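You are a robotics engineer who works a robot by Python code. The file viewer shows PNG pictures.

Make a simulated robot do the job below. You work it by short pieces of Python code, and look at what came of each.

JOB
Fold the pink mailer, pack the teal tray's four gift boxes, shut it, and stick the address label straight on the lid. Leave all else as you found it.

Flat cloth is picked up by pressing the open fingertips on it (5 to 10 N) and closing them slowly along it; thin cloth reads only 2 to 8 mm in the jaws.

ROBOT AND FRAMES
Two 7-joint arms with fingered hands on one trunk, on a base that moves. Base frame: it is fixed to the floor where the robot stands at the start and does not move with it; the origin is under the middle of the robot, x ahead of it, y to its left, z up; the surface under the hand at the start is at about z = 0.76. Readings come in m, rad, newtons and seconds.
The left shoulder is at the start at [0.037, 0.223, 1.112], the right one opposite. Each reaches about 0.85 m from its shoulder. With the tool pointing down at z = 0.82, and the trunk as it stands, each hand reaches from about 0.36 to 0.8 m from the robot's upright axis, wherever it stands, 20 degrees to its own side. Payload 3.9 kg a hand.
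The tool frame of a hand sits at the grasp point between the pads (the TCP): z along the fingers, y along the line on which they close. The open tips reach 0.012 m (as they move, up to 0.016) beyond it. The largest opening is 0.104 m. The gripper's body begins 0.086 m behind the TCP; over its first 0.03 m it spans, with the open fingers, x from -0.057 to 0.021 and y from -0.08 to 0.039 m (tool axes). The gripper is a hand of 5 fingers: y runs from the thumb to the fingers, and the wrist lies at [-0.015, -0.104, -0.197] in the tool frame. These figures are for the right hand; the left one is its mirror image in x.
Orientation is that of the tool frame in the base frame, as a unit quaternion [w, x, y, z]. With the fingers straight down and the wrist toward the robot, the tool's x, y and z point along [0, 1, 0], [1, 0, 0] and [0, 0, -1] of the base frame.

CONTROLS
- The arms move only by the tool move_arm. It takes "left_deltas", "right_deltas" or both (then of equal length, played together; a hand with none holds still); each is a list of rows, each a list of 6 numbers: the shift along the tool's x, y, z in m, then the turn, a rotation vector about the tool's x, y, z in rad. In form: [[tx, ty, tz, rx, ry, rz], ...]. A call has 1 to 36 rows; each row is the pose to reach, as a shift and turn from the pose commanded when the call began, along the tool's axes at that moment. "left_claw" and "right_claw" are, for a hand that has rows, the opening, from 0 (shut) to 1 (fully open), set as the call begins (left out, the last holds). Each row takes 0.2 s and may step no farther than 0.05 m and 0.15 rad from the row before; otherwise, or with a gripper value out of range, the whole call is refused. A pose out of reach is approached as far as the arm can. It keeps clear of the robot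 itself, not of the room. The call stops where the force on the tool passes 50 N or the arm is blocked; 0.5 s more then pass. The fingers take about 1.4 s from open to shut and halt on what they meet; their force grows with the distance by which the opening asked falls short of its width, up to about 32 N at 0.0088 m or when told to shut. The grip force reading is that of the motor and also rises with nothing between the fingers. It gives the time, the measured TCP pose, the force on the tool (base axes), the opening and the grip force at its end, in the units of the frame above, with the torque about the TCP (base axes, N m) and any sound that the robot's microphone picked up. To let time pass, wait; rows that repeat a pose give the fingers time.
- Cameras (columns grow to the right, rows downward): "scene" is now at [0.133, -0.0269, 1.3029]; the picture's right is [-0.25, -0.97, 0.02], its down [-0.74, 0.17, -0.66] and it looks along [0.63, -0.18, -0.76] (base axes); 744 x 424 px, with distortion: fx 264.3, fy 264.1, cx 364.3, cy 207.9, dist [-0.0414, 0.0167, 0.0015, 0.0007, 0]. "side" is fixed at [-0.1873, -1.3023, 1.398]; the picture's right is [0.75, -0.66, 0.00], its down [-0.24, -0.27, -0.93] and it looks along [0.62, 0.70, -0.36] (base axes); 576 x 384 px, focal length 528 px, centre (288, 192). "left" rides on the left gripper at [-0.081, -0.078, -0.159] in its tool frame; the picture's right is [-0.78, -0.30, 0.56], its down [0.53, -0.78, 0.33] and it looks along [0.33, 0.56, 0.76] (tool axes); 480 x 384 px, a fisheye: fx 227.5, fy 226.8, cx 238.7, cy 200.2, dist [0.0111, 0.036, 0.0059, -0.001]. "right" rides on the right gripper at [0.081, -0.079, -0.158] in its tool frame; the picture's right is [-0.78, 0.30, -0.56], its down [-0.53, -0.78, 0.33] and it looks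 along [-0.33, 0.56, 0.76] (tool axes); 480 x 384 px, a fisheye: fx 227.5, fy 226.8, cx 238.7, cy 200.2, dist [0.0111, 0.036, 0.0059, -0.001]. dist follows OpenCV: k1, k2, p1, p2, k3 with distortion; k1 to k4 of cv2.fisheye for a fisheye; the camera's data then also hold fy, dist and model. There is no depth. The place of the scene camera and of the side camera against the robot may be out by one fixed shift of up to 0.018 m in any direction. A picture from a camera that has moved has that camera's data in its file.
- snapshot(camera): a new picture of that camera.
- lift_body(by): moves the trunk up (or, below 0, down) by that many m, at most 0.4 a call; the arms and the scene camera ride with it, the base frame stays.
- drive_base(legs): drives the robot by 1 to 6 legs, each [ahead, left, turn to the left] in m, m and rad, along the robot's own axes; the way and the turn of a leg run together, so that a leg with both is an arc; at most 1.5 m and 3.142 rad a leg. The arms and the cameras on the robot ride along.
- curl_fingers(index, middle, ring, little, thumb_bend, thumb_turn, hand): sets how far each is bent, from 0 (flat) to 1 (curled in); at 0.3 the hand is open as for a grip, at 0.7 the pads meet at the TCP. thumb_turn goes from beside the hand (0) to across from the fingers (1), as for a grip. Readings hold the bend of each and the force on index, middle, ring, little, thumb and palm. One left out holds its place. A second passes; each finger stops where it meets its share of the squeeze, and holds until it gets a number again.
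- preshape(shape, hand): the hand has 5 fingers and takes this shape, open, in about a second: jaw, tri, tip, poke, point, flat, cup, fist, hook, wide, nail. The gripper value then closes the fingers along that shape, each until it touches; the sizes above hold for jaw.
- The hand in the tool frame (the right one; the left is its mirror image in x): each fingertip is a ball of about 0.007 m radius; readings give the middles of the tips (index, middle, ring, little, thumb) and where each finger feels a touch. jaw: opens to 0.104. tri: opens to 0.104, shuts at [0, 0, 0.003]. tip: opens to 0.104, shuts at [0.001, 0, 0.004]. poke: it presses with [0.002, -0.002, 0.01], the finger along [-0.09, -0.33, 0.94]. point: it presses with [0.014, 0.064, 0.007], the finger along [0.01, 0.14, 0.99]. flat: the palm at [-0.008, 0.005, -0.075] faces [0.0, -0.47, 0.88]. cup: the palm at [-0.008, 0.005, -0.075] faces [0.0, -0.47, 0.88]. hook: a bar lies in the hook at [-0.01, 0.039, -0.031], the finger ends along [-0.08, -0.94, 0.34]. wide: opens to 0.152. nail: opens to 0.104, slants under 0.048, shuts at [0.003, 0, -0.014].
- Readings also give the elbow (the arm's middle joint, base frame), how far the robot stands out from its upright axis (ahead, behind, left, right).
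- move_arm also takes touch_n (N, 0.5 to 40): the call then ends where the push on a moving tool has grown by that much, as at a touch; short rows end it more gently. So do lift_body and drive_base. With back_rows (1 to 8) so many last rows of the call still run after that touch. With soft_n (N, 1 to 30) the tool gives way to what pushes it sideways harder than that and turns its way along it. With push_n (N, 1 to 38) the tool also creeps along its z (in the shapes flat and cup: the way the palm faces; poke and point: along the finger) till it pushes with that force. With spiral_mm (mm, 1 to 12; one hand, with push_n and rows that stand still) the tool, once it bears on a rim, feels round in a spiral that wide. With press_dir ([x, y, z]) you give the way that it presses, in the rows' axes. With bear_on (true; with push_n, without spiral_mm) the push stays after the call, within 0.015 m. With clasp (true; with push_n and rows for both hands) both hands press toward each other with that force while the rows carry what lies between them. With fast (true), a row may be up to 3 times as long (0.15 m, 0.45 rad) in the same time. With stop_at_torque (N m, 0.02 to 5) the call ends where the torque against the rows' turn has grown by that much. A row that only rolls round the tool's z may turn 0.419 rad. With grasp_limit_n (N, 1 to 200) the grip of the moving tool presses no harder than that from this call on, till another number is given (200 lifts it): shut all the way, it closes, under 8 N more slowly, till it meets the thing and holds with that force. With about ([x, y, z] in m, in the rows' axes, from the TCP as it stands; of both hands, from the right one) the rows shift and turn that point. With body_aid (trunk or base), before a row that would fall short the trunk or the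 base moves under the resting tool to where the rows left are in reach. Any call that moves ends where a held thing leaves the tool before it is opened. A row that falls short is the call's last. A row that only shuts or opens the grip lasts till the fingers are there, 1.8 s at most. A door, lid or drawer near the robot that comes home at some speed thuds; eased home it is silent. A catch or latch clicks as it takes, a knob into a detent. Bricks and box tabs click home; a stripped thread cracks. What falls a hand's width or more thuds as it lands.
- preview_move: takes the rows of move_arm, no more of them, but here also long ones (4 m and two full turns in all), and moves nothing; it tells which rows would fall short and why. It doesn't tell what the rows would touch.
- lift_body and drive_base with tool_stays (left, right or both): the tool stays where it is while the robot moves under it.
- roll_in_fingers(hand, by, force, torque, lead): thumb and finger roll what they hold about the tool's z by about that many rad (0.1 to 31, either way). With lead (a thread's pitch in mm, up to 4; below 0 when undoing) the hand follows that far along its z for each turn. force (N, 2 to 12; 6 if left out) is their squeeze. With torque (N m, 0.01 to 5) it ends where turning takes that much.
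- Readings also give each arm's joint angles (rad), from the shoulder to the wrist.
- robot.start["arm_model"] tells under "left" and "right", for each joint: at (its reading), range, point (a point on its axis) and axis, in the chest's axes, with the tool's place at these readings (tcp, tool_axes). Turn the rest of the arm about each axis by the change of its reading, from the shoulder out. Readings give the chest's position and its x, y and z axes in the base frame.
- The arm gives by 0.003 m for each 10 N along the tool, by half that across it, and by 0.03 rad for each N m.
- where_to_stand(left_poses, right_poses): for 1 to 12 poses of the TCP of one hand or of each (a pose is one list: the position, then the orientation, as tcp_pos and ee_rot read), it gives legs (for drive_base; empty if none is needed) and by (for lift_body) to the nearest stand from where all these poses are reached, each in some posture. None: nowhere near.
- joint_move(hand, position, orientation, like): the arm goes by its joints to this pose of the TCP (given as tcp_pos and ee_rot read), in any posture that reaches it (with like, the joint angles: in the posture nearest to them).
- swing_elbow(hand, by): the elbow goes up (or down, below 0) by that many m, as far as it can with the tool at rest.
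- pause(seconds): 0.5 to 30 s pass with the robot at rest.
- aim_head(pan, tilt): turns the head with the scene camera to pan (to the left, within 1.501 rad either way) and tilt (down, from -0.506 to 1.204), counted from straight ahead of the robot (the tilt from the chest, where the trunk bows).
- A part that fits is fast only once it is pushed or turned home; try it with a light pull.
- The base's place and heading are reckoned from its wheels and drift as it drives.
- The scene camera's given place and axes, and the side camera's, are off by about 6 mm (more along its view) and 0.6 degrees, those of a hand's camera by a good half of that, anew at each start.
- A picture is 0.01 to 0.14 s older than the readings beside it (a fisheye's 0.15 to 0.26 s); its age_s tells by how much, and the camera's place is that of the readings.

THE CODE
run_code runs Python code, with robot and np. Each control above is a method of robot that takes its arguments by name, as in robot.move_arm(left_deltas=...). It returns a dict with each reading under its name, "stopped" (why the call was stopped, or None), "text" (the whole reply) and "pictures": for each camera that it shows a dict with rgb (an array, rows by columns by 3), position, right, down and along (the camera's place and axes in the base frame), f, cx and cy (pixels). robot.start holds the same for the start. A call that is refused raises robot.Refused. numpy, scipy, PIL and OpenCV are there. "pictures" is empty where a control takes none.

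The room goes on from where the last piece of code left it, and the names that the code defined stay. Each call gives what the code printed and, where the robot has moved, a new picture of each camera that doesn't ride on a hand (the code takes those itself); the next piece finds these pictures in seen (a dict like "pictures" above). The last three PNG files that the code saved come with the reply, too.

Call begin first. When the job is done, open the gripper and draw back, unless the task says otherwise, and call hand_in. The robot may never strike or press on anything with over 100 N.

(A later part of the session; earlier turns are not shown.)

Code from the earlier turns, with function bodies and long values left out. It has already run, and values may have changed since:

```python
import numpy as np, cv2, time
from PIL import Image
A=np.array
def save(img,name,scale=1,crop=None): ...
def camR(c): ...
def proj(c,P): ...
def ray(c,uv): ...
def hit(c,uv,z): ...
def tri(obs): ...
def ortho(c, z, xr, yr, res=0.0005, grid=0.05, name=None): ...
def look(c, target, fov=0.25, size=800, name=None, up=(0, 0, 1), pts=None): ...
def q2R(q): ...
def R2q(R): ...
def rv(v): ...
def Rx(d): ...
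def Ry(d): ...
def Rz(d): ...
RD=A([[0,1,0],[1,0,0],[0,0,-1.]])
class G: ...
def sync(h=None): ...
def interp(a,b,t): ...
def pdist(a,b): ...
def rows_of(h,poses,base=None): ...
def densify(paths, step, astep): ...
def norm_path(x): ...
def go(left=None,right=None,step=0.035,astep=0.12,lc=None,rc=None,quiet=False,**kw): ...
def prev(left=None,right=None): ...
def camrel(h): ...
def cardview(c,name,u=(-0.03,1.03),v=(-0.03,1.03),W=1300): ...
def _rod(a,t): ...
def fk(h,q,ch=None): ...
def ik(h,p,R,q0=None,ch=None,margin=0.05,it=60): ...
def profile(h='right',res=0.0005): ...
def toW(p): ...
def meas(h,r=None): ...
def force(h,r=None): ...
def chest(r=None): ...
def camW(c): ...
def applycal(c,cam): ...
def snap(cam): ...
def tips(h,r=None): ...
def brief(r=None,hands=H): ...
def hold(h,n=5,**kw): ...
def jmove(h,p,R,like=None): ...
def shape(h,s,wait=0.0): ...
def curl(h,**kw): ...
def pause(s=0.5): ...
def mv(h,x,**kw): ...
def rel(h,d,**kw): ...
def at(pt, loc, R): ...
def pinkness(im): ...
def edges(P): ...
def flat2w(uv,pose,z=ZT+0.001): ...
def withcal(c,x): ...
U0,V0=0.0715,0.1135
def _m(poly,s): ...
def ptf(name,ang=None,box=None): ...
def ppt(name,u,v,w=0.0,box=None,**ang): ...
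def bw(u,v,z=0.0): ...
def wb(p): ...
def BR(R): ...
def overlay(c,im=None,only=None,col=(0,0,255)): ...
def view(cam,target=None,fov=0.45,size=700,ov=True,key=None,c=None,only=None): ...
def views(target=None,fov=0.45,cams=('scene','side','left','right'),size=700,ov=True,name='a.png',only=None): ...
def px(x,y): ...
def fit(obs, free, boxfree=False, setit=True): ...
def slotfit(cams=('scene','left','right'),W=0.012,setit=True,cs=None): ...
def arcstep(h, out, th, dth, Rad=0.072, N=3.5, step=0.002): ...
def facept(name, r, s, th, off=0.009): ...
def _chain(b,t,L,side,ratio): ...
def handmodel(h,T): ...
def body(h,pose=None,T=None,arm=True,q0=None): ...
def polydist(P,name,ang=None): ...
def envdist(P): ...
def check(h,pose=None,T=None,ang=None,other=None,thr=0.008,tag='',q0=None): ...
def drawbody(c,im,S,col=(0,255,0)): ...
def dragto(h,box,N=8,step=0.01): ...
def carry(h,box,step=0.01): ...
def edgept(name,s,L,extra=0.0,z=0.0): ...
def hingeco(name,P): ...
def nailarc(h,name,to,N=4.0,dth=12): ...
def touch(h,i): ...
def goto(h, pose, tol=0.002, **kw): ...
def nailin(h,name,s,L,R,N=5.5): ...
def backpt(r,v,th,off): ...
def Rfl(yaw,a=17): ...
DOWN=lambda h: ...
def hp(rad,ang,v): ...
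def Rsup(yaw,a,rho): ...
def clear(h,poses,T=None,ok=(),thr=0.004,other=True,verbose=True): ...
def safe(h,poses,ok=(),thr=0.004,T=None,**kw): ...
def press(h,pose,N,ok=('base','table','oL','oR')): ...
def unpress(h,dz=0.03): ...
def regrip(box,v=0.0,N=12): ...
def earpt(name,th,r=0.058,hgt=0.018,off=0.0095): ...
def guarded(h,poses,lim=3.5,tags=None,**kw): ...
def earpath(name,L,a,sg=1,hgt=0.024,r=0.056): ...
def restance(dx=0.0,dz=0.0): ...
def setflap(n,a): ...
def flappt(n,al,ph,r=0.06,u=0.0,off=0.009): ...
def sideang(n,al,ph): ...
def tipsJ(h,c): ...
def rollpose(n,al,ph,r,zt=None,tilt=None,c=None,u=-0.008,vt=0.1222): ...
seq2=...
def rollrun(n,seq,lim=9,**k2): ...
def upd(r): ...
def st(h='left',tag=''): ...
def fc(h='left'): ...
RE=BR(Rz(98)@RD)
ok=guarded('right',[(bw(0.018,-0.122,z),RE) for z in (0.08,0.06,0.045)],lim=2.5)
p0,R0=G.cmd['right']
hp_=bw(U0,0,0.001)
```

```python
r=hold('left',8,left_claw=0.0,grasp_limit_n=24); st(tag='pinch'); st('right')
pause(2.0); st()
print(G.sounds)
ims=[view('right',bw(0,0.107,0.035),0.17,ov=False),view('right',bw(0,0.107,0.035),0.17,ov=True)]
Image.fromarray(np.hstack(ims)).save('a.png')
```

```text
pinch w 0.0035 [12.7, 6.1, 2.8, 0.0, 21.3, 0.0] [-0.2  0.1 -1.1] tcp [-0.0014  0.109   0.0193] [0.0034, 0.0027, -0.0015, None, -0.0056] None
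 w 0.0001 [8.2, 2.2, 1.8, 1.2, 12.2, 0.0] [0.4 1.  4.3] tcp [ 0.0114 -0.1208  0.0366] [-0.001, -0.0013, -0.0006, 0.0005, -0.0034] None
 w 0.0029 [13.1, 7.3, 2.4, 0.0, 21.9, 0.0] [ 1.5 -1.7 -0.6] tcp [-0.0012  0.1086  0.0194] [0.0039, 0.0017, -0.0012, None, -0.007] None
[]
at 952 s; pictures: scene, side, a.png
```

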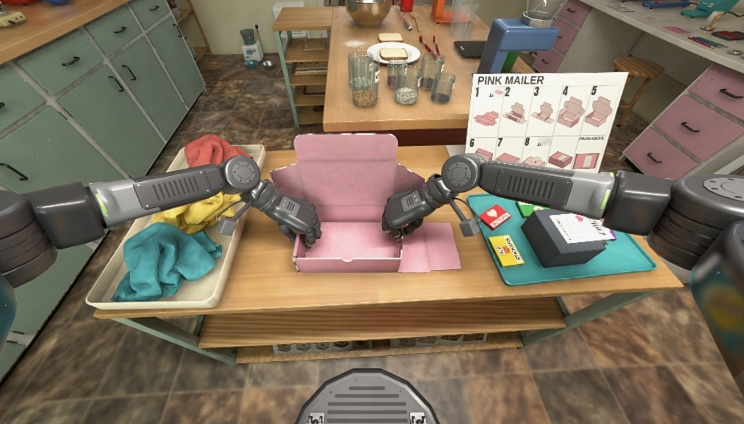

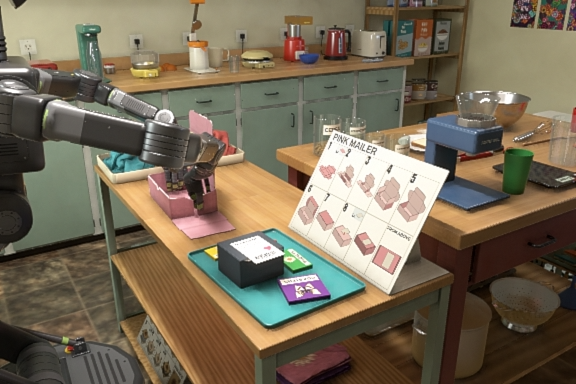

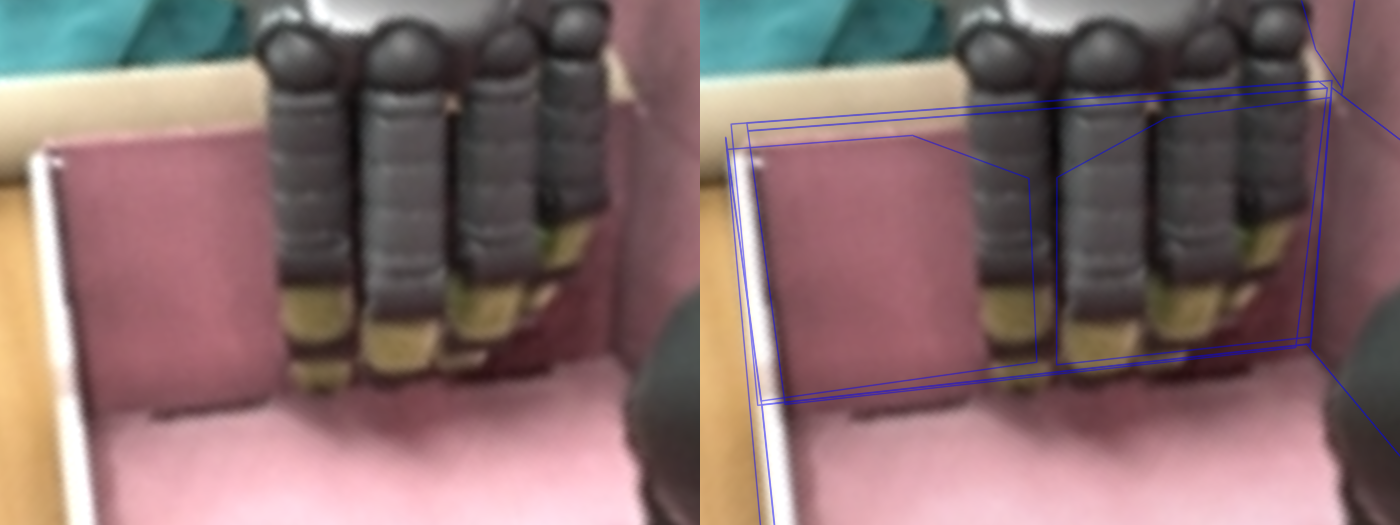

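```python
hold('right',4,right_claw=0.3)
sync('right')
ok=guarded('right',[(bw(0.008,-0.122,z),RE) for z in (0.06,0.105)],lim=3,step=0.008)
G.ang.update(eBR=72)
RH=BR(Rz(72)@RD)
safe('right',(bw(-0.012,-0.05,0.105),RH),ok=('dR',))
hold('right',3,right_claw=0.45)
press('right',(bw(-0.012,-0.05,0.0145),RH),12)
# back the left hand out along the roll path
hold('left',4,left_claw=0.2); sync('left')
ok=rollrun('L',[(90,165,0.055,0.023),(90,157,0.055,0.025),(90,148,0.055,0.029),(90,138,0.055,0.034),(90,126,0.054,0.040),(90,114,0.053,0.046),(90,102,0.052,0.052)],vt=0.128)
views(bw(0,0.08,0.05),0.25)
```

```text
0 [0.1, 0.0, 0.1, 0.0, 0.0, 0.4] [-0.8  0.2  0.1] []
1 [0.0, 0.1, 0.0, 0.1, 0.1, 0.0] [ 0.  -0.6  0. ] []
t=965.1 stopped=None
 right p=[ 0.4871 -0.0004  0.7754] F=[-0.8 -1.2 11.7] w=0.0465 ff=[1.7, 2.3, 0.1, 0.1, 6.5, 0.0]
  left_mean force: [0.83, 0.41, -0.22] | left_touch: [[-0.0061, 0.0035, 0.0038], [0.0118, 0.0007, 0.0026], [0.0261, -0.0012, -0.0001], -, [0.0012, -0.0068, 0.0025]] | right_mean force: [-0.93, -1.1, 11.01] | right_still pressing with: 12 | right_touch: [[0.0095, 0.0331, 0.0122], [-0.0089, 0.0298, 0.0126], -, -, [0.0035, -0.0345, 0.0122]]
(90, 165) c 0.27 w 0.0268 [0.0, 0.3, 0.0, 0.1, 0.1, 0.0] [0.2 0.5 1.1] mid [0.085 0.027] th [0.1268 0.0244] []
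(90, 157) c 0.33 w 0.0326 [0.0, 0.0, 0.0, 0.0, 0.0, 0.0] [-0.3  0.5  0.2] mid [0.0801 0.0296] th [0.129  0.0263] []
(90, 148) c 0.39 w 0.0389 [0.0, 0.0, 0.1, 0.0, 0.0, 0.0] [-0.6 -0.4  0.1] mid [0.0717 0.0345] th [0.1272 0.0284] []
(90, 138) c 0.45 w 0.0462 [0.0, 0.0, 0.0, 0.0, 0.0, 0.1] [ 0.6 -0.1 -0.3] mid [0.0683 0.0444] th [0.1307 0.0352] []
(90, 126) c 0.51 w 0.0526 [0.0, 0.0, 0.1, 0.1, 0.0, 0.0] [-0.5  0.4 -0.3] mid [0.0628 0.0537] th [0.1314 0.0407] []
(90, 114) c 0.54 w 0.0562 [0.0, 0.0, 0.0, 0.0, 0.0, 0.0] [ 0.1  0.  -0.2] mid [0.0594 0.0628] th [0.128  0.0461] []
(90, 102) c 0.56 w 0.0576 [0.1, 0.0, 0.0, 0.0, 0.0, 0.1] [-0.6 -1.   0.5] mid [0.0593 0.0744] th [0.128  0.0522] []
at 975 s; pictures: scene, side, a.png
```

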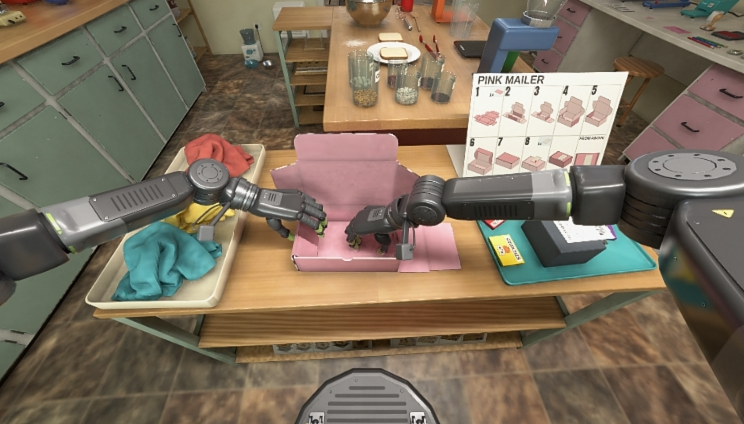

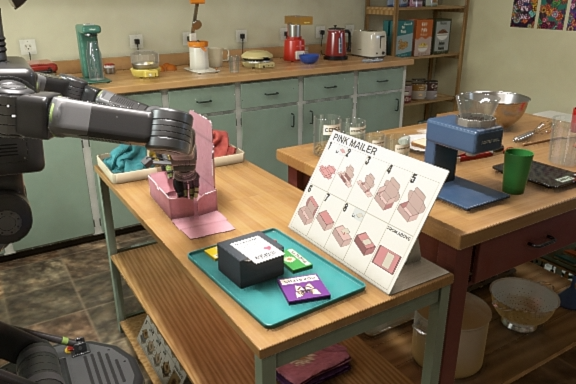

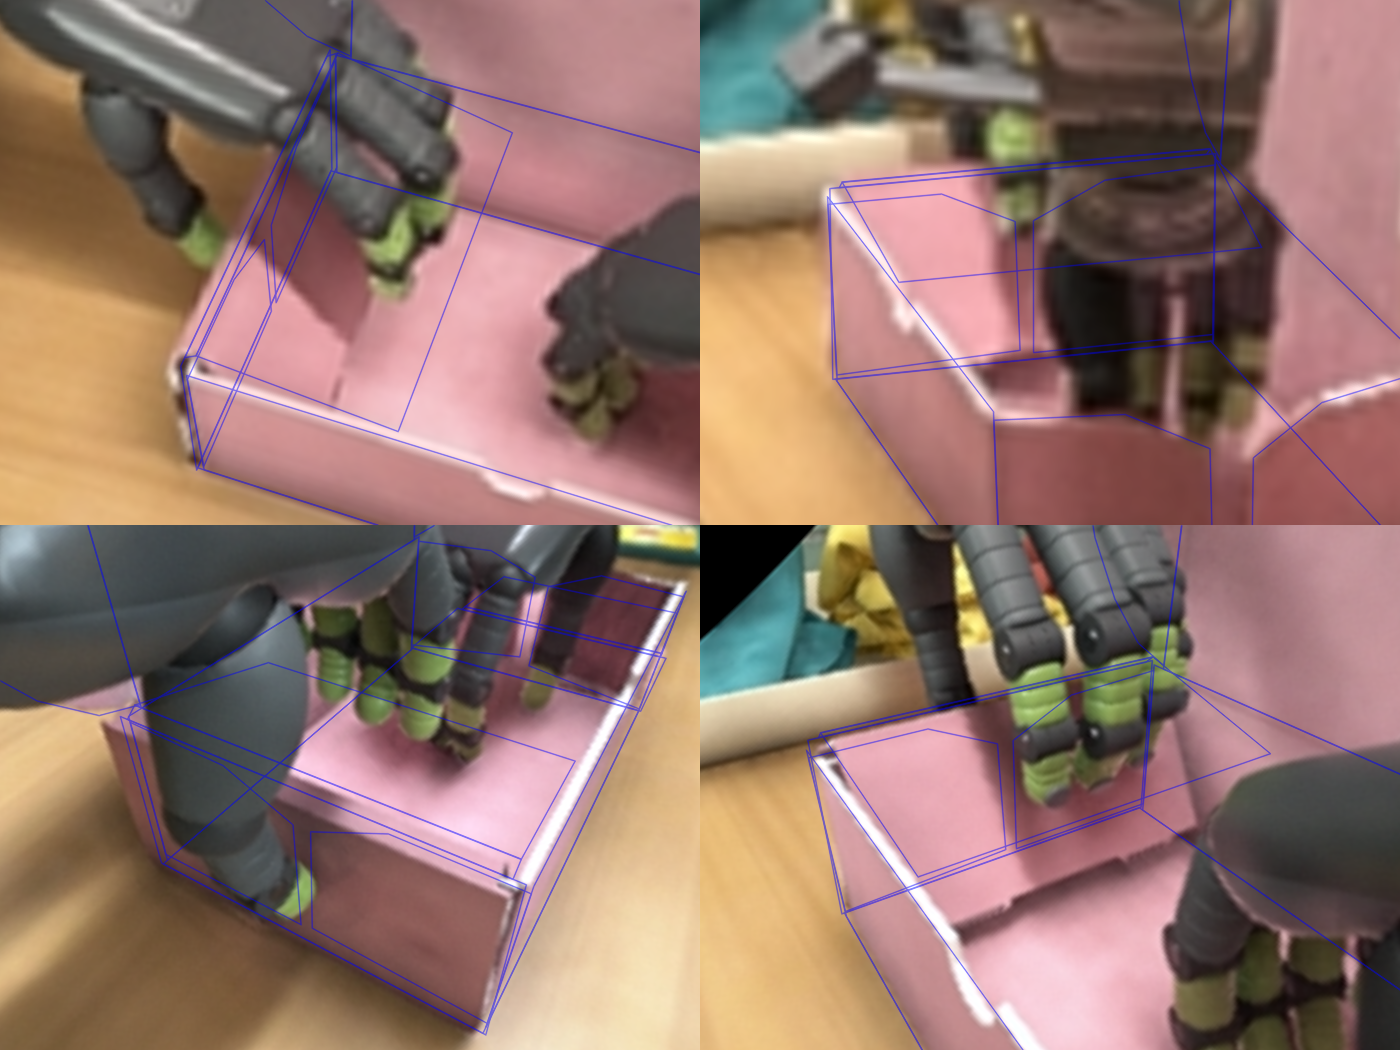

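```python
G.ang.update(sideang('L',87,152))
RF=Rfl(-90,0)
safe('left',[(G.cmd['left'][0]+A([0,0.01,0.06]),G.cmd['left'][1]),(bw(-0.012,0.14,0.15),RF)])
shape('left','fist',1.2); print(G.r['left_bend'],G.r['left_fingertips'])
curl('left',thumb_bend=0.3,thumb_turn=1.0); pause(1.0); print(G.r['left_bend'],G.r['left_fingertips'])
S,N=handmodel('left',G.r['left_fingertips'])
for nm in ('index2','middle2','ring2','little2'): print(nm,S[N==nm][[0,-1]])
views(meas('left')[0]+A([0,0,0.0]),0.3,ov=False)
```

```text
[1.0, 1.0, 1.0, 1.0, 0.85, 0.84] [[-0.0058, -0.0051, -0.0569], [0.0103, -0.0067, -0.0563], [0.025, -0.0091, -0.062], [0.0372, -0.0098, -0.0672], [-0.02, 0.0176, -0.0194]]
[1.0, 1.0, 1.0, 1.0, 0.33, 0.98] [[-0.0058, -0.0051, -0.0569], [0.0103, -0.0067, -0.0563], [0.025, -0.0091, -0.062], [0.0372, -0.0098, -0.0672], [0.0001, -0.0608, 0.0022]]
index2 [[-0.0064  0.0299 -0.039   0.0085]
 [-0.0055  0.002  -0.0393  0.0078]]
middle2 [[ 0.0106  0.0309 -0.0353  0.0085]
 [ 0.0102  0.     -0.0375  0.0078]]
ring2 [[ 0.0264  0.027  -0.0403  0.0085]
 [ 0.0246 -0.0029 -0.043   0.0078]]
little2 [[ 0.0405  0.0266 -0.0526  0.0085]
 [ 0.0362 -0.001  -0.0504  0.0078]]
at 981 s; pictures: scene, side, a.png
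```

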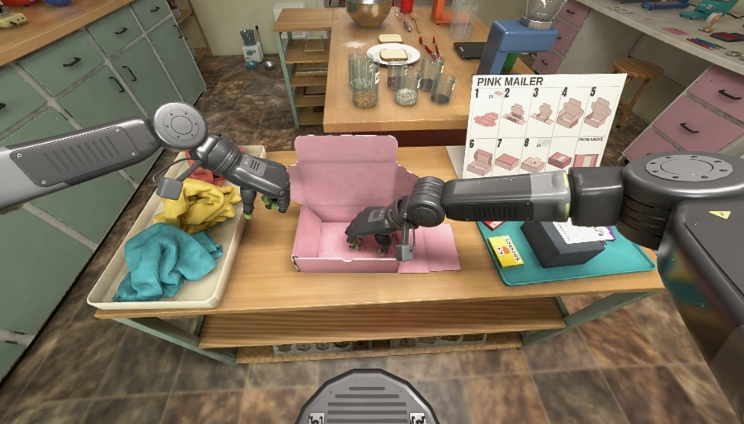

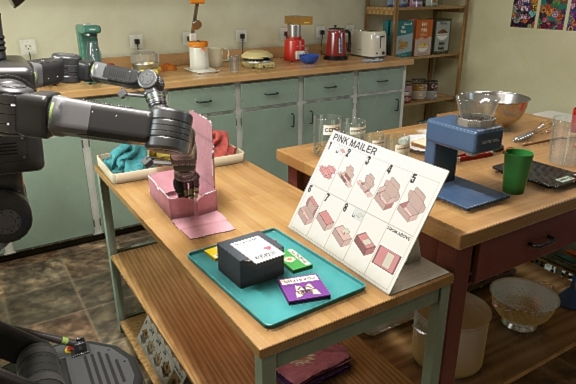

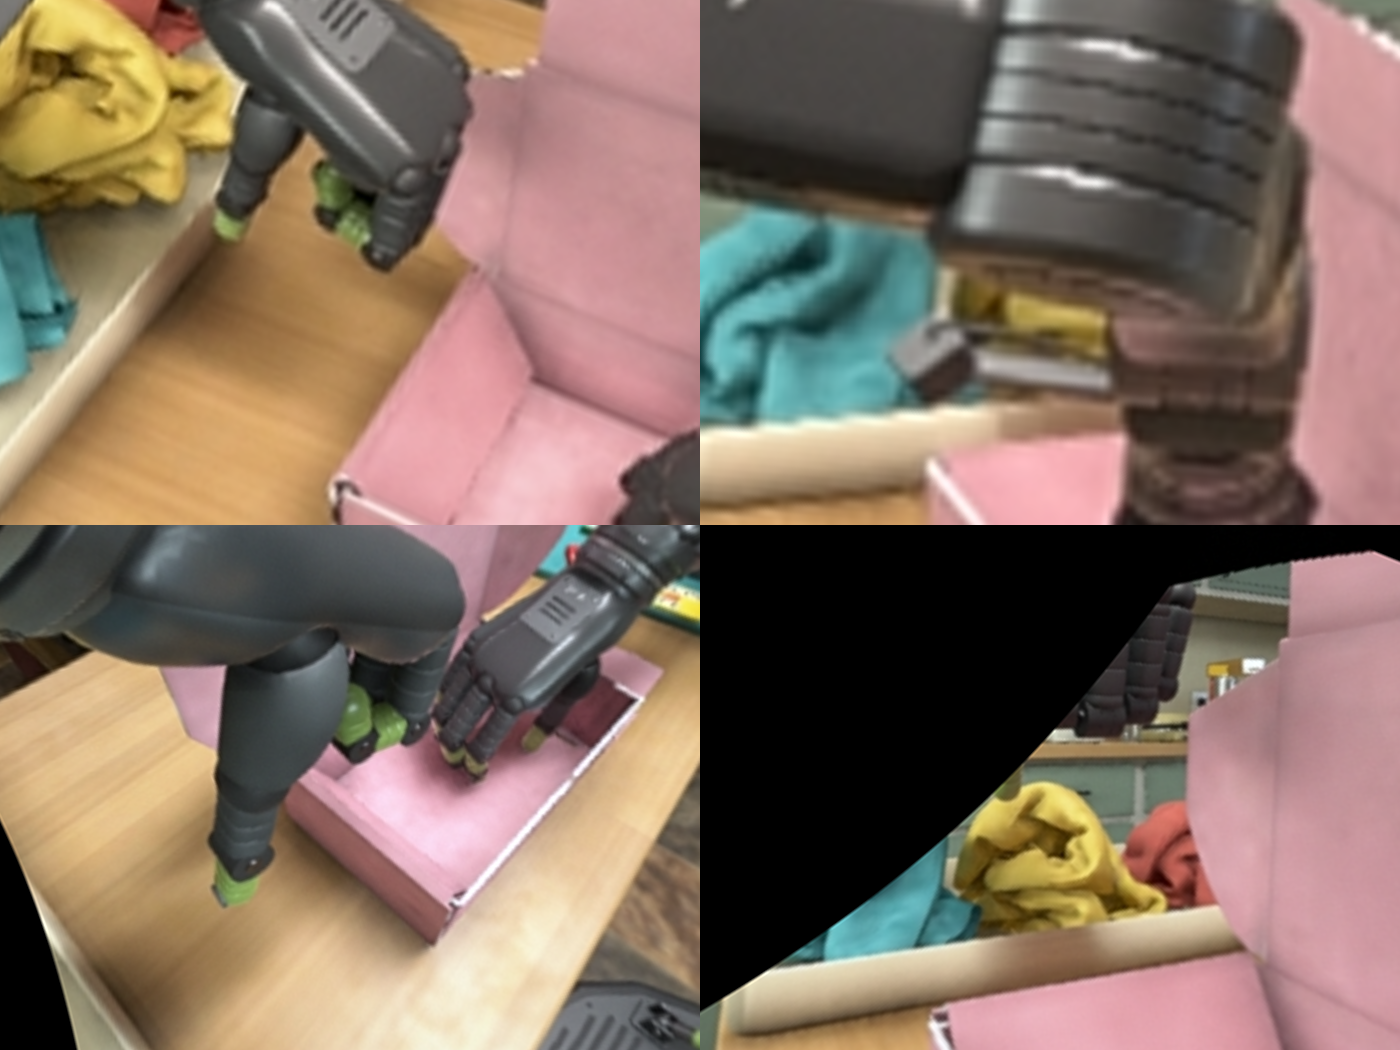

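```python
FP=A([0.0104,0.016,-0.028])
safe('left',at(bw(0.0,0.113,0.086),FP,RF))
def tcs(h):
    p,R=meas(h); return [None if x is None else np.round(wb(p+R@A(x)),4).tolist() for x in (G.r.get(h+'_touch') or [])]
for i in range(20):
    r=rel('left',[0,0,-0.002],quiet=True); f=r['left_finger forces']
    print(i,np.round(wb(meas('left')[0]+meas('left')[1]@FP),4),f,np.round(force('left'),1),tcs('left')[:3])
    if force('left')[2]>27 or G.sounds or abs(force('left')[1])>9: break
views(bw(0,0.09,0.05),0.22,ov=False)
```

```text
0 [-0.0018  0.1124  0.0842] [0.1, 0.0, 0.0, 0.0, 0.0, 0.0] [-0.6  0.7  0.2] []
1 [-0.0008  0.113   0.082 ] [0.1, 0.0, 0.1, 0.0, 0.1, 0.1] [ 0.4  0.2 -0.5] []
2 [-0.0006  0.1118  0.0806] [0.1, 2.5, 0.0, 0.1, 0.0, 0.0] [-0.9  0.4  2.3] [None, [-0.0007, 0.1122, 0.0785], None]
3 [-0.0005  0.1118  0.0804] [0.0, 5.8, 0.0, 0.0, 0.1, 0.1] [ 0.3 -0.9  5.8] [None, [-0.0008, 0.1129, 0.079], None]
4 [-0.0003  0.1116  0.0796] [0.0, 8.0, 0.0, 0.0, 0.0, 0.1] [-2.5 -0.4  7.9] [None, [-0.0005, 0.1134, 0.0771], None]
!! left off by 0.0072 m 0.014 rad
5 [-0.0004  0.1097  0.0806] [0.0, 11.0, 0.0, 0.1, 0.0, 0.0] [-1.1 -2.  10.4] [None, [-0.0001, 0.1125, 0.0784], None]
!! left off by 0.0090 m 0.016 rad
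6 [-0.0003  0.1092  0.0803] [0.0, 13.4, 0.0, 0.0, 0.0, 0.1] [-1.6 -1.8 13.4] [None, [-0.0008, 0.1123, 0.0775], None]
!! left off by 0.0102 m 0.022 rad
7 [0.0001 0.1085 0.0794] [0.1, 17.0, 0.0, 0.0, 0.1, 0.1] [-3.7 -2.4 16.8] [None, [-0.0002, 0.1127, 0.0781], None]
!! left off by 0.0103 m 0.023 rad
8 [-0.0003  0.1084  0.0775] [0.0, 19.0, 0.0, 0.0, 0.0, 0.0] [-3.5 -4.9 18.1] [None, [-0.0007, 0.1137, 0.0758], None]
!! left off by 0.0123 m 0.023 rad
9 [0.0003 0.1074 0.0772] [0.0, 20.6, 0.1, 0.0, 0.0, 0.1] [-2.3 -4.5 20.1] [None, [-0.0004, 0.1136, 0.0767], None]
!! left off by 0.0139 m 0.023 rad
10 [-0.0006  0.1062  0.0763] [0.0, 21.4, 0.0, 0.0, 0.0, 0.0] [-1.5 -4.9 21.8] [None, [-0.0012, 0.1124, 0.0771], None]
!! left off by 0.0154 m 0.026 rad
11 [-0.0006  0.106   0.076 ] [0.0, 25.5, 0.0, 0.0, 0.1, 0.1] [-2.  -6.1 25.4] [None, [-0.0002, 0.1117, 0.0754], None]
!! left off by 0.0172 m 0.029 rad
12 [0.0004 0.1052 0.0756] [0.1, 27.8, 0.1, 0.0, 0.0, 0.0] [-2.5 -6.7 26.1] [None, [0.0001, 0.1122, 0.0752], None]
!! left off by 0.0189 m 0.033 rad
13 [0.0006 0.1046 0.0751] [0.0, 30.8, 0.1, 0.0, 0.1, 0.1] [-3.5 -7.9 31. ] [None, [0.0006, 0.1107, 0.0758], None]
at 992 s; pictures: scene, side, a.png
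```

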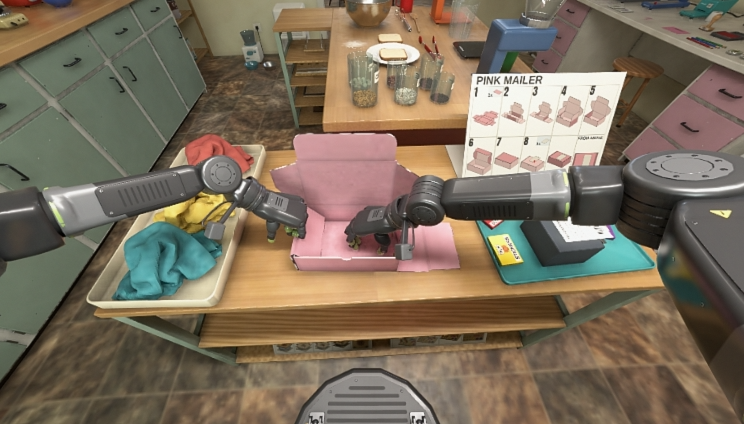

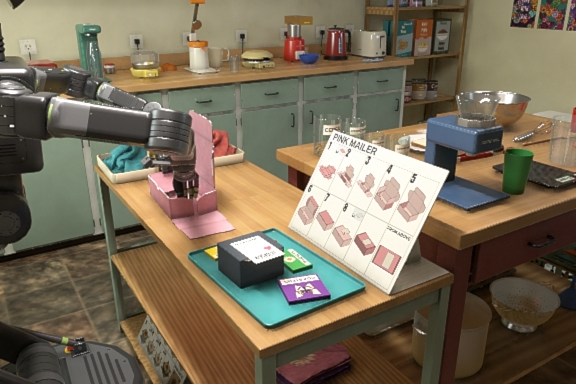

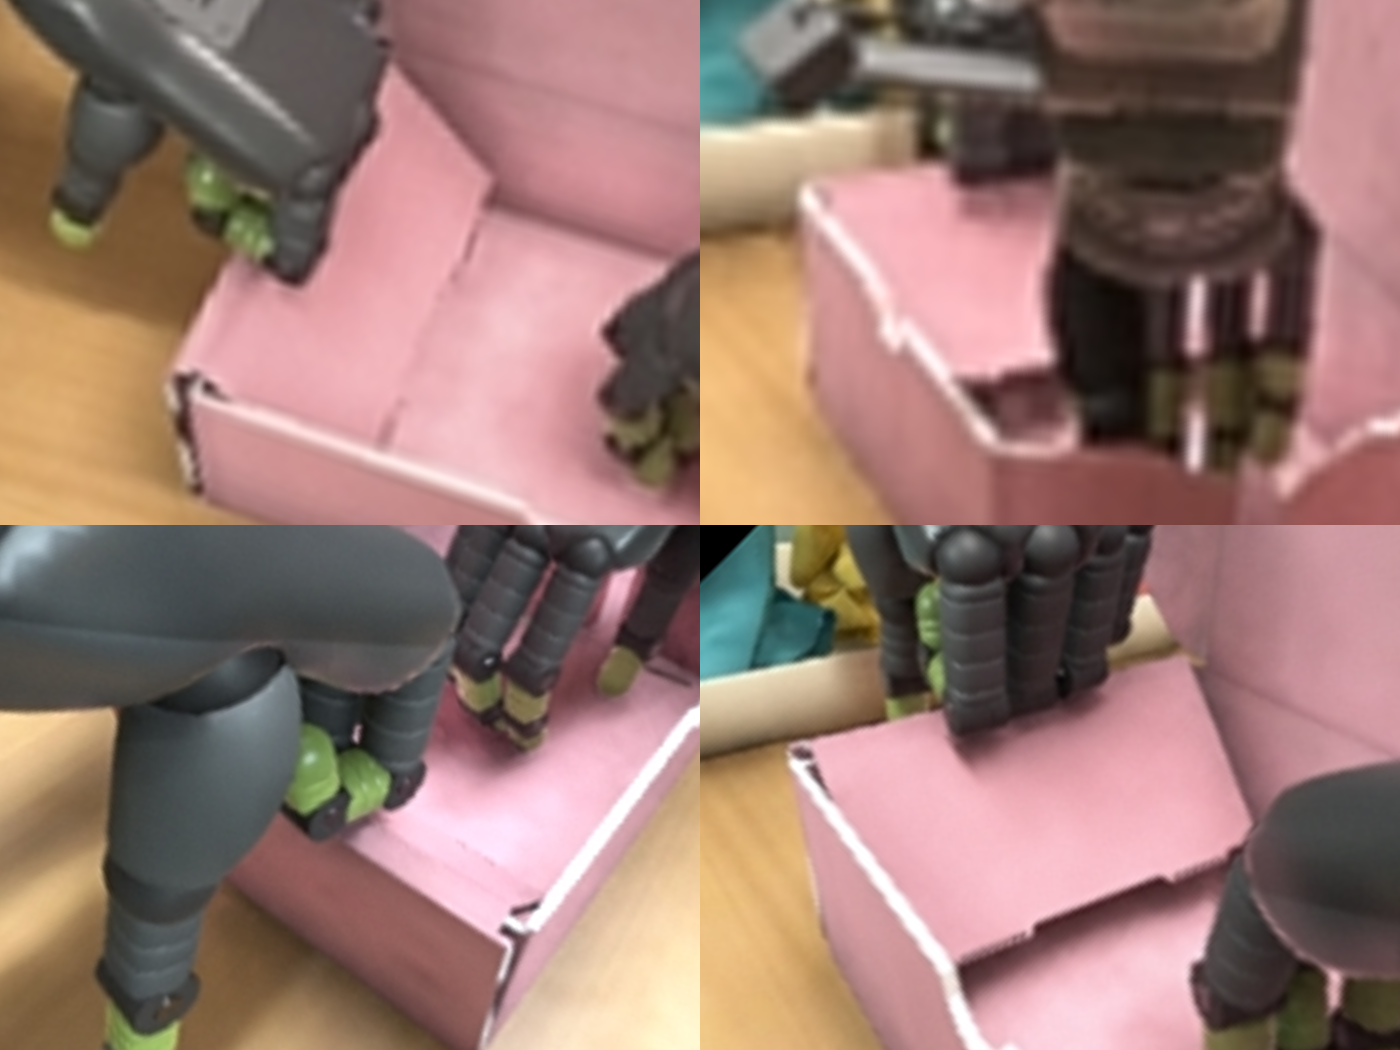

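```python
mv('left',at(bw(0.0,0.113,0.088),FP,RF),quiet=True,step=0.006); st()
safe('left',(bw(-0.008,0.13,0.135),RF),ok=('oL','sL','iL'))
views(bw(0,0.09,0.05),0.22,ov=True)
shape('left','jaw',1.0); hold('left',4,left_claw=0.55); pause(0.5); print(G.r['left_fingertips'])
```

```text
w 0.0650 [0.0, 0.1, 0.0, 0.0, 0.1, 0.1] [ 0.6  0.1 -0.7] tcp [-0.01    0.1292  0.0591] [] None
[[-0.006, 0.0364, 0.0038], [0.0111, 0.0357, 0.0037], [0.0272, 0.0365, 0.0005], [0.0433, 0.0384, -0.0118], [0.0003, -0.0358, 0.0029]]
at 999 s; pictures: scene, side, a.png
```

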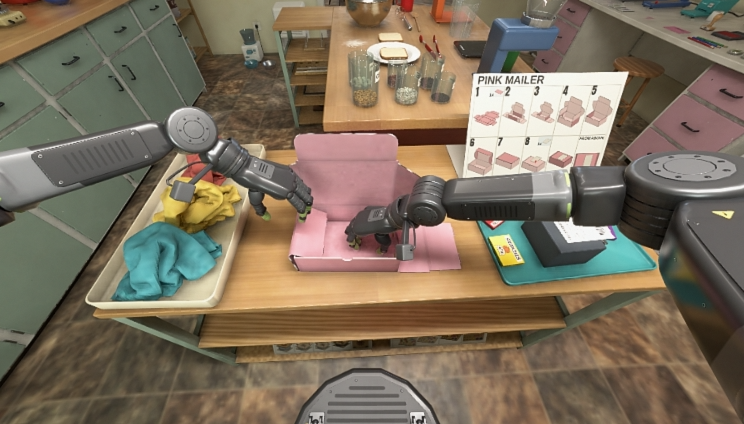

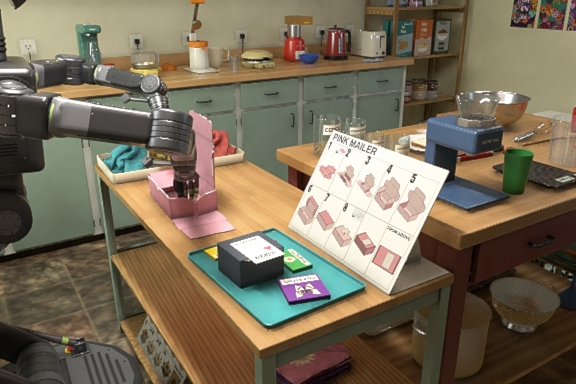

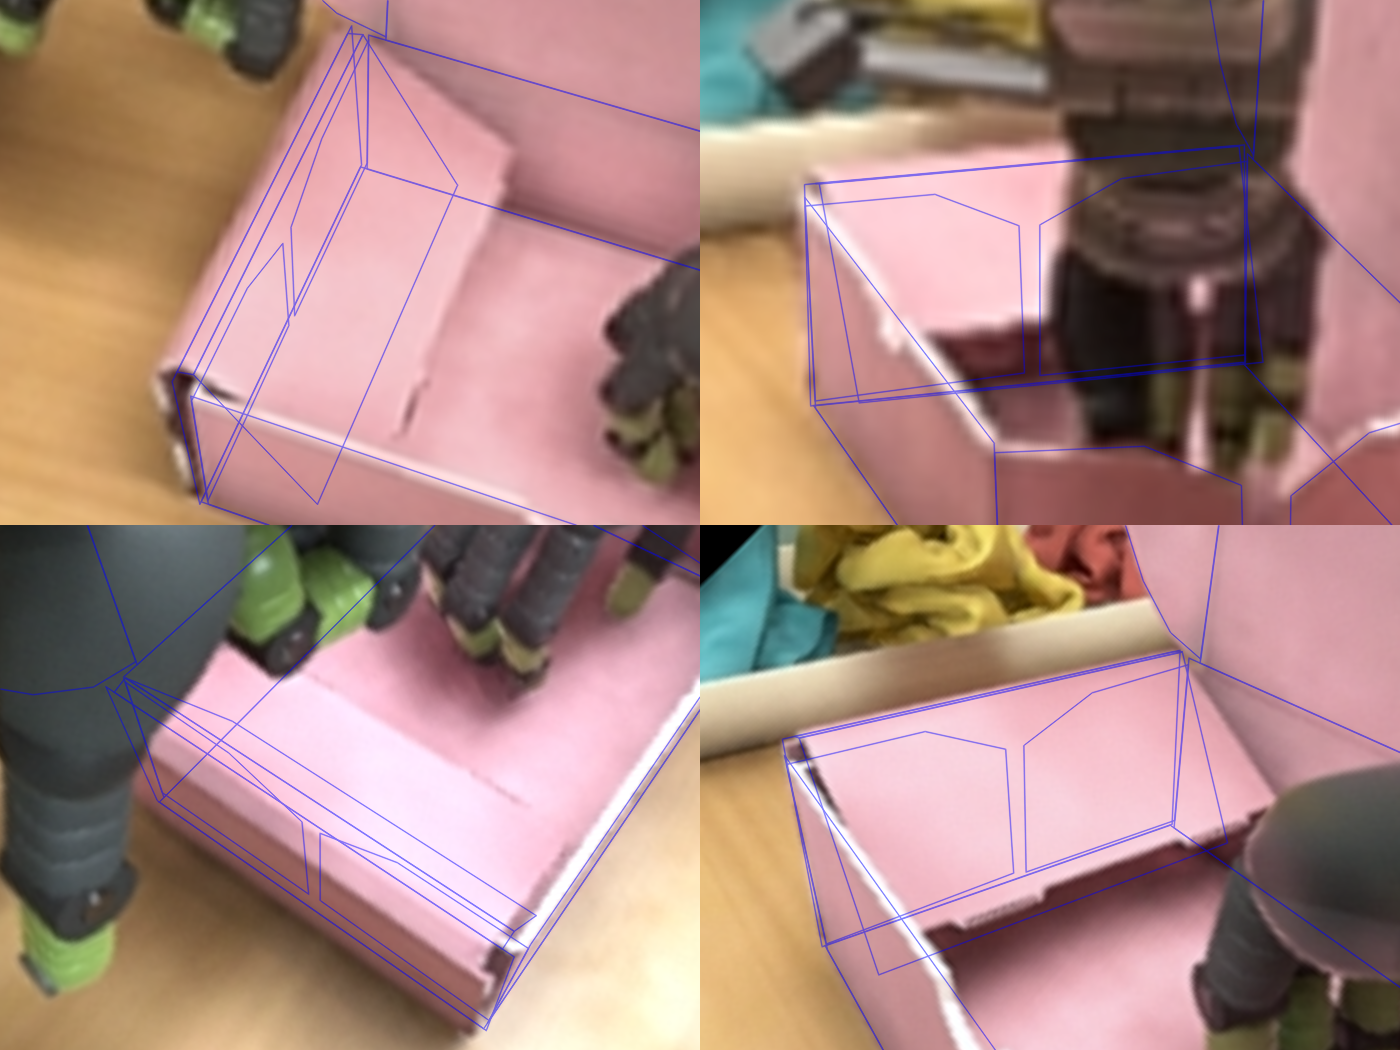

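```python
G.box=A([0.501,0.0505,0.0]); G.ang.update(sideang('L',83,125))
P,c_,t_=rollpose('L',90,102,0.052,0.055,vt=0.1215)
hold('left',2,left_claw=c_,grasp_limit_n=20)
safe('left',[(P[0]+A([0,0.016,0.05]),P[1]),(P[0]+A([0,0.014,0.008]),P[1])],thr=0.0)
ok=guarded('left',[(P[0]+A([0,0.006,0.002]),P[1]),P],lim=8)
print(tcs('left'))
if ok: ok=rollrun('L',[(90,114,0.053,0.048)]+seq2[3:],lim=16,vt=0.1215)
st()
views(bw(0,0.09,0.05),0.2,ov=False)
```

```text
0 [0.1, 0.0, 0.1, 0.1, 0.2, 0.0] [ 0.6  0.5 -0.4] []
1 [0.1, 0.0, 0.1, 0.1, 1.1, 0.1] [-0.5  0.7  0.8] [[0.0003, -0.0289, 0.0053]]
[None, None, None, None, [-0.0084, 0.1162, 0.0545]]
(90, 114) c 0.48 w 0.0494 [0.0, 0.0, 0.0, 0.1, 0.8, 0.1] [-0.1  0.6 -0.7] mid [0.0603 0.0645] th [0.1234 0.0491] []
(90, 126) c 0.45 w 0.0465 [0.0, 0.0, 0.0, 0.1, 0.9, 0.1] [-1.   1.  -0.3] mid [0.0622 0.0529] th [0.1234 0.0414] []
(90, 138) c 0.39 w 0.0381 [0.0, 0.1, 0.0, 0.0, 0.0, 0.0] [0.2 0.8 0.5] mid [0.0675 0.0414] th [0.1221 0.033 ] []
(90, 148) c 0.33 w 0.0336 [0.1, 0.1, 0.1, 0.0, 0.0, 0.0] [ 0.1 -0.1 -0.2] mid [0.0723 0.0363] th [0.1225 0.0299] []
(90, 157) c 0.27 w 0.0235 [0.6, 0.0, 0.0, 0.0, 5.2, 0.0] [-0.1  4.3  0.4] mid [0.089  0.0309] th [0.1168 0.029 ] []
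(90, 165) c 0.20 w 0.0200 [0.8, 0.1, 0.1, 0.0, 3.9, 0.0] [-1.   3.   1.7] mid [0.0898 0.0273] th [0.1174 0.025 ] []
(90, 172) c 0.14 w 0.0147 [2.4, 0.2, 0.9, 0.3, 5.6, 0.0] [0.7 2.1 4.3] mid [0.0946 0.0245] th [0.1166 0.0236] []
(90, 180) c 0.08 w 0.0114 [9.2, 3.9, 2.7, 1.3, 13.5, 0.1] [-0.4 -3.2  2.6] mid [0.0956 0.0232] th [0.1144 0.0248] []
 w 0.0114 [9.2, 3.9, 2.7, 1.3, 13.5, 0.1] [-0.4 -3.2  2.6] tcp [-0.0077  0.1064  0.0265] [0.0058, 0.0064, 0.0061, 0.0057, -0.0027] None
at 1010 s; pictures: scene, side, a.png
```

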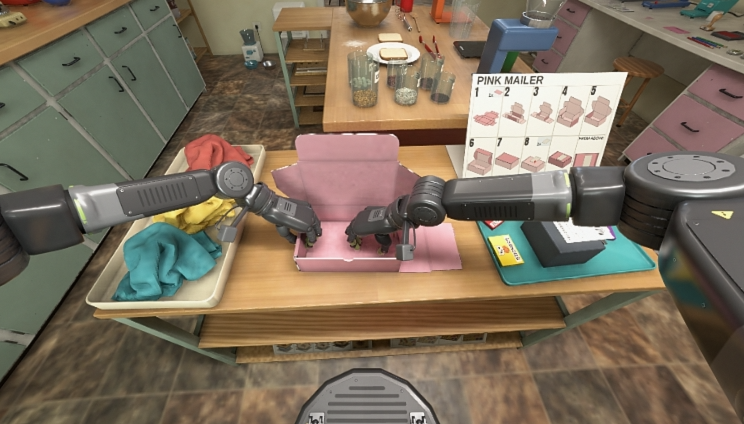

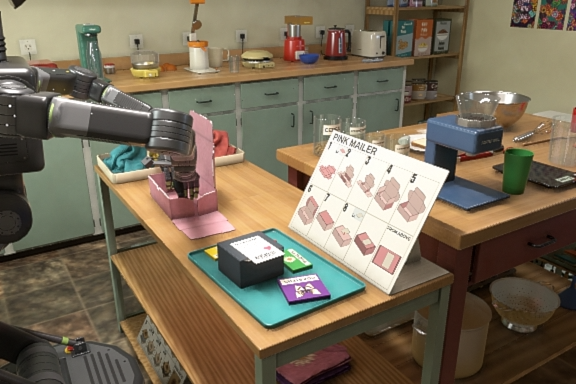

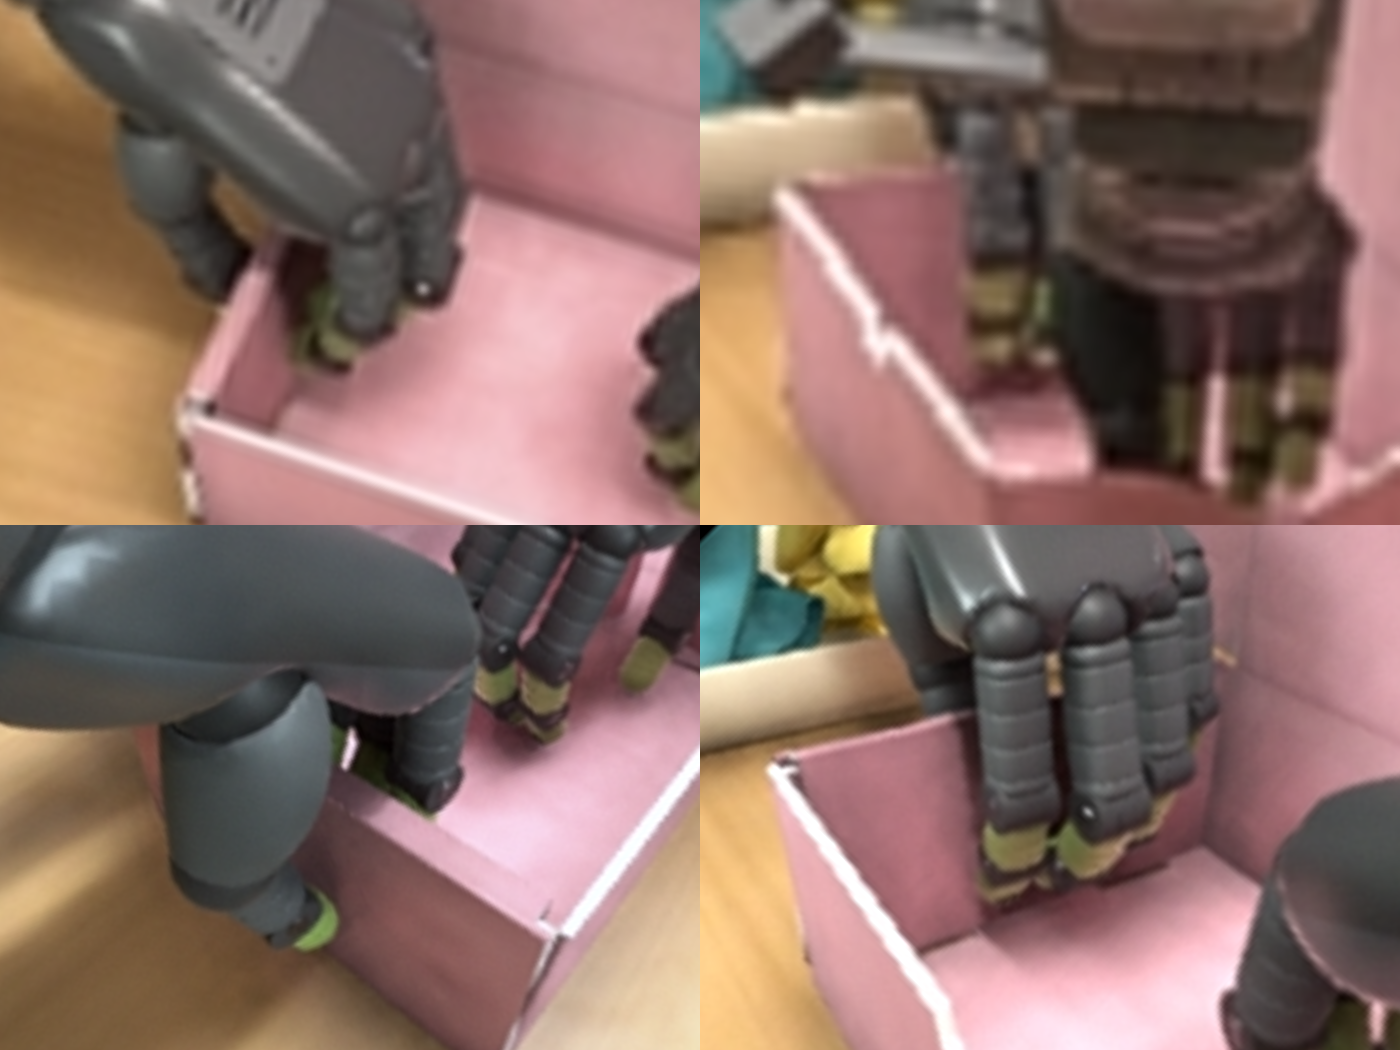

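```python
G.box[1]-=0.005
hold('left',4,left_claw=0.2); sync('left')
ok=rollrun('L',[(90,157,0.055,0.025),(90,138,0.055,0.034),(90,114,0.053,0.046)],vt=0.126)
G.ang.update(sideang('L',86,140))
RF=Rfl(-90,3)
safe('left',[(G.cmd['left'][0]+A([0,0.006,0.065]),G.cmd['left'][1]),(bw(-0.010,0.135,0.135),RF)],ok=('iL','oL','sL'))
shape('left','fist',1.0); curl('left',thumb_bend=0.3,thumb_turn=1.0); pause(0.8)
print(G.r['left_bend'])
FP=A([0.0104,0.019,-0.028])
safe('left',at(bw(0.0,0.118,0.086),FP,RF))
for i in range(8):
    r=rel('left',[0,0,-0.0015],quiet=True); f=r['left_finger forces']
    print(i,np.round(wb(meas('left')[0]+meas('left')[1]@FP),4),f,np.round(force('left'),1),tcs('left')[:3])
    if f[1]>3.0: break
for i in range(4):
    r=rel('left',[0,-0.002,0],quiet=True); f=r['left_finger forces']
    print('in',np.round(wb(meas('left')[0]+meas('left')[1]@FP),4),f,np.round(force('left'),1),tcs('left')[:3])
views(bw(0,0.08,0.05),0.25,ov=True)
```

```text
(90, 157) c 0.31 w 0.0311 [0.0, 0.0, 0.0, 0.1, 0.1, 0.1] [-0.  -0.3  0.5] mid [0.0817 0.0278] th [0.1287 0.0227] []
(90, 138) c 0.43 w 0.0447 [0.0, 0.0, 0.1, 0.0, 0.1, 0.1] [-0.6  0.2 -0.4] mid [0.0689 0.0411] th [0.1281 0.0331] []
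(90, 114) c 0.52 w 0.0533 [0.1, 0.0, 0.1, 0.0, 0.0, 0.0] [-0.6 -0.  -1.3] mid [0.0606 0.0609] th [0.1288 0.0437] []
[1.0, 1.0, 1.0, 1.0, 0.33, 0.98]
0 [0.0025 0.116  0.0856] [0.1, 0.0, 0.0, 0.0, 0.0, 0.0] [0.6 0.2 0.3] []
1 [0.0015 0.1162 0.0835] [0.1, 0.0, 0.1, 0.0, 0.1, 0.1] [-0.4  0.5 -0.3] []
2 [0.0024 0.1153 0.0823] [0.0, 0.0, 0.0, 0.1, 0.1, 0.0] [0.5 0.6 0.4] []
3 [0.0012 0.1155 0.0813] [0.1, 0.8, 0.1, 0.0, 0.1, 0.1] [-1.5  0.4 -0.2] [None, [0.0008, 0.1091, 0.0766], None]
4 [0.0008 0.1157 0.081 ] [0.0, 2.7, 0.0, 0.1, 0.0, 0.0] [ 0.8 -0.4  1.7] [None, [0.0002, 0.1102, 0.0763], None]
5 [0.0011 0.1171 0.0794] [0.0, 5.1, 0.1, 0.0, 0.0, 0.0] [-1.   0.4  5.7] [None, [0.0004, 0.1117, 0.0756], None]
in [0.0018 0.1132 0.08  ] [0.0, 4.6, 0.0, 0.0, 0.0, 0.0] [-1.4  1.1  4.8] [None, [0.0017, 0.1075, 0.0751], None]
in [0.0011 0.1143 0.0798] [0.0, 6.6, 0.1, 0.0, 0.0, 0.0] [-1.5  3.3  5.9] [None, [0.0006, 0.1095, 0.0749], None]
in [0.0011 0.1126 0.0798] [0.0, 6.2, 0.0, 0.0, 0.0, 0.0] [-0.4  5.8  5.3] [None, [0.0005, 0.1082, 0.0745], None]
in [0.0003 0.1116 0.0804] [0.0, 7.9, 0.0, 0.0, 0.1, 0.0] [-0.7  4.8  6.9] [None, [0.0001, 0.1083, 0.077], None]
at 1029 s; pictures: scene, side, a.png
```

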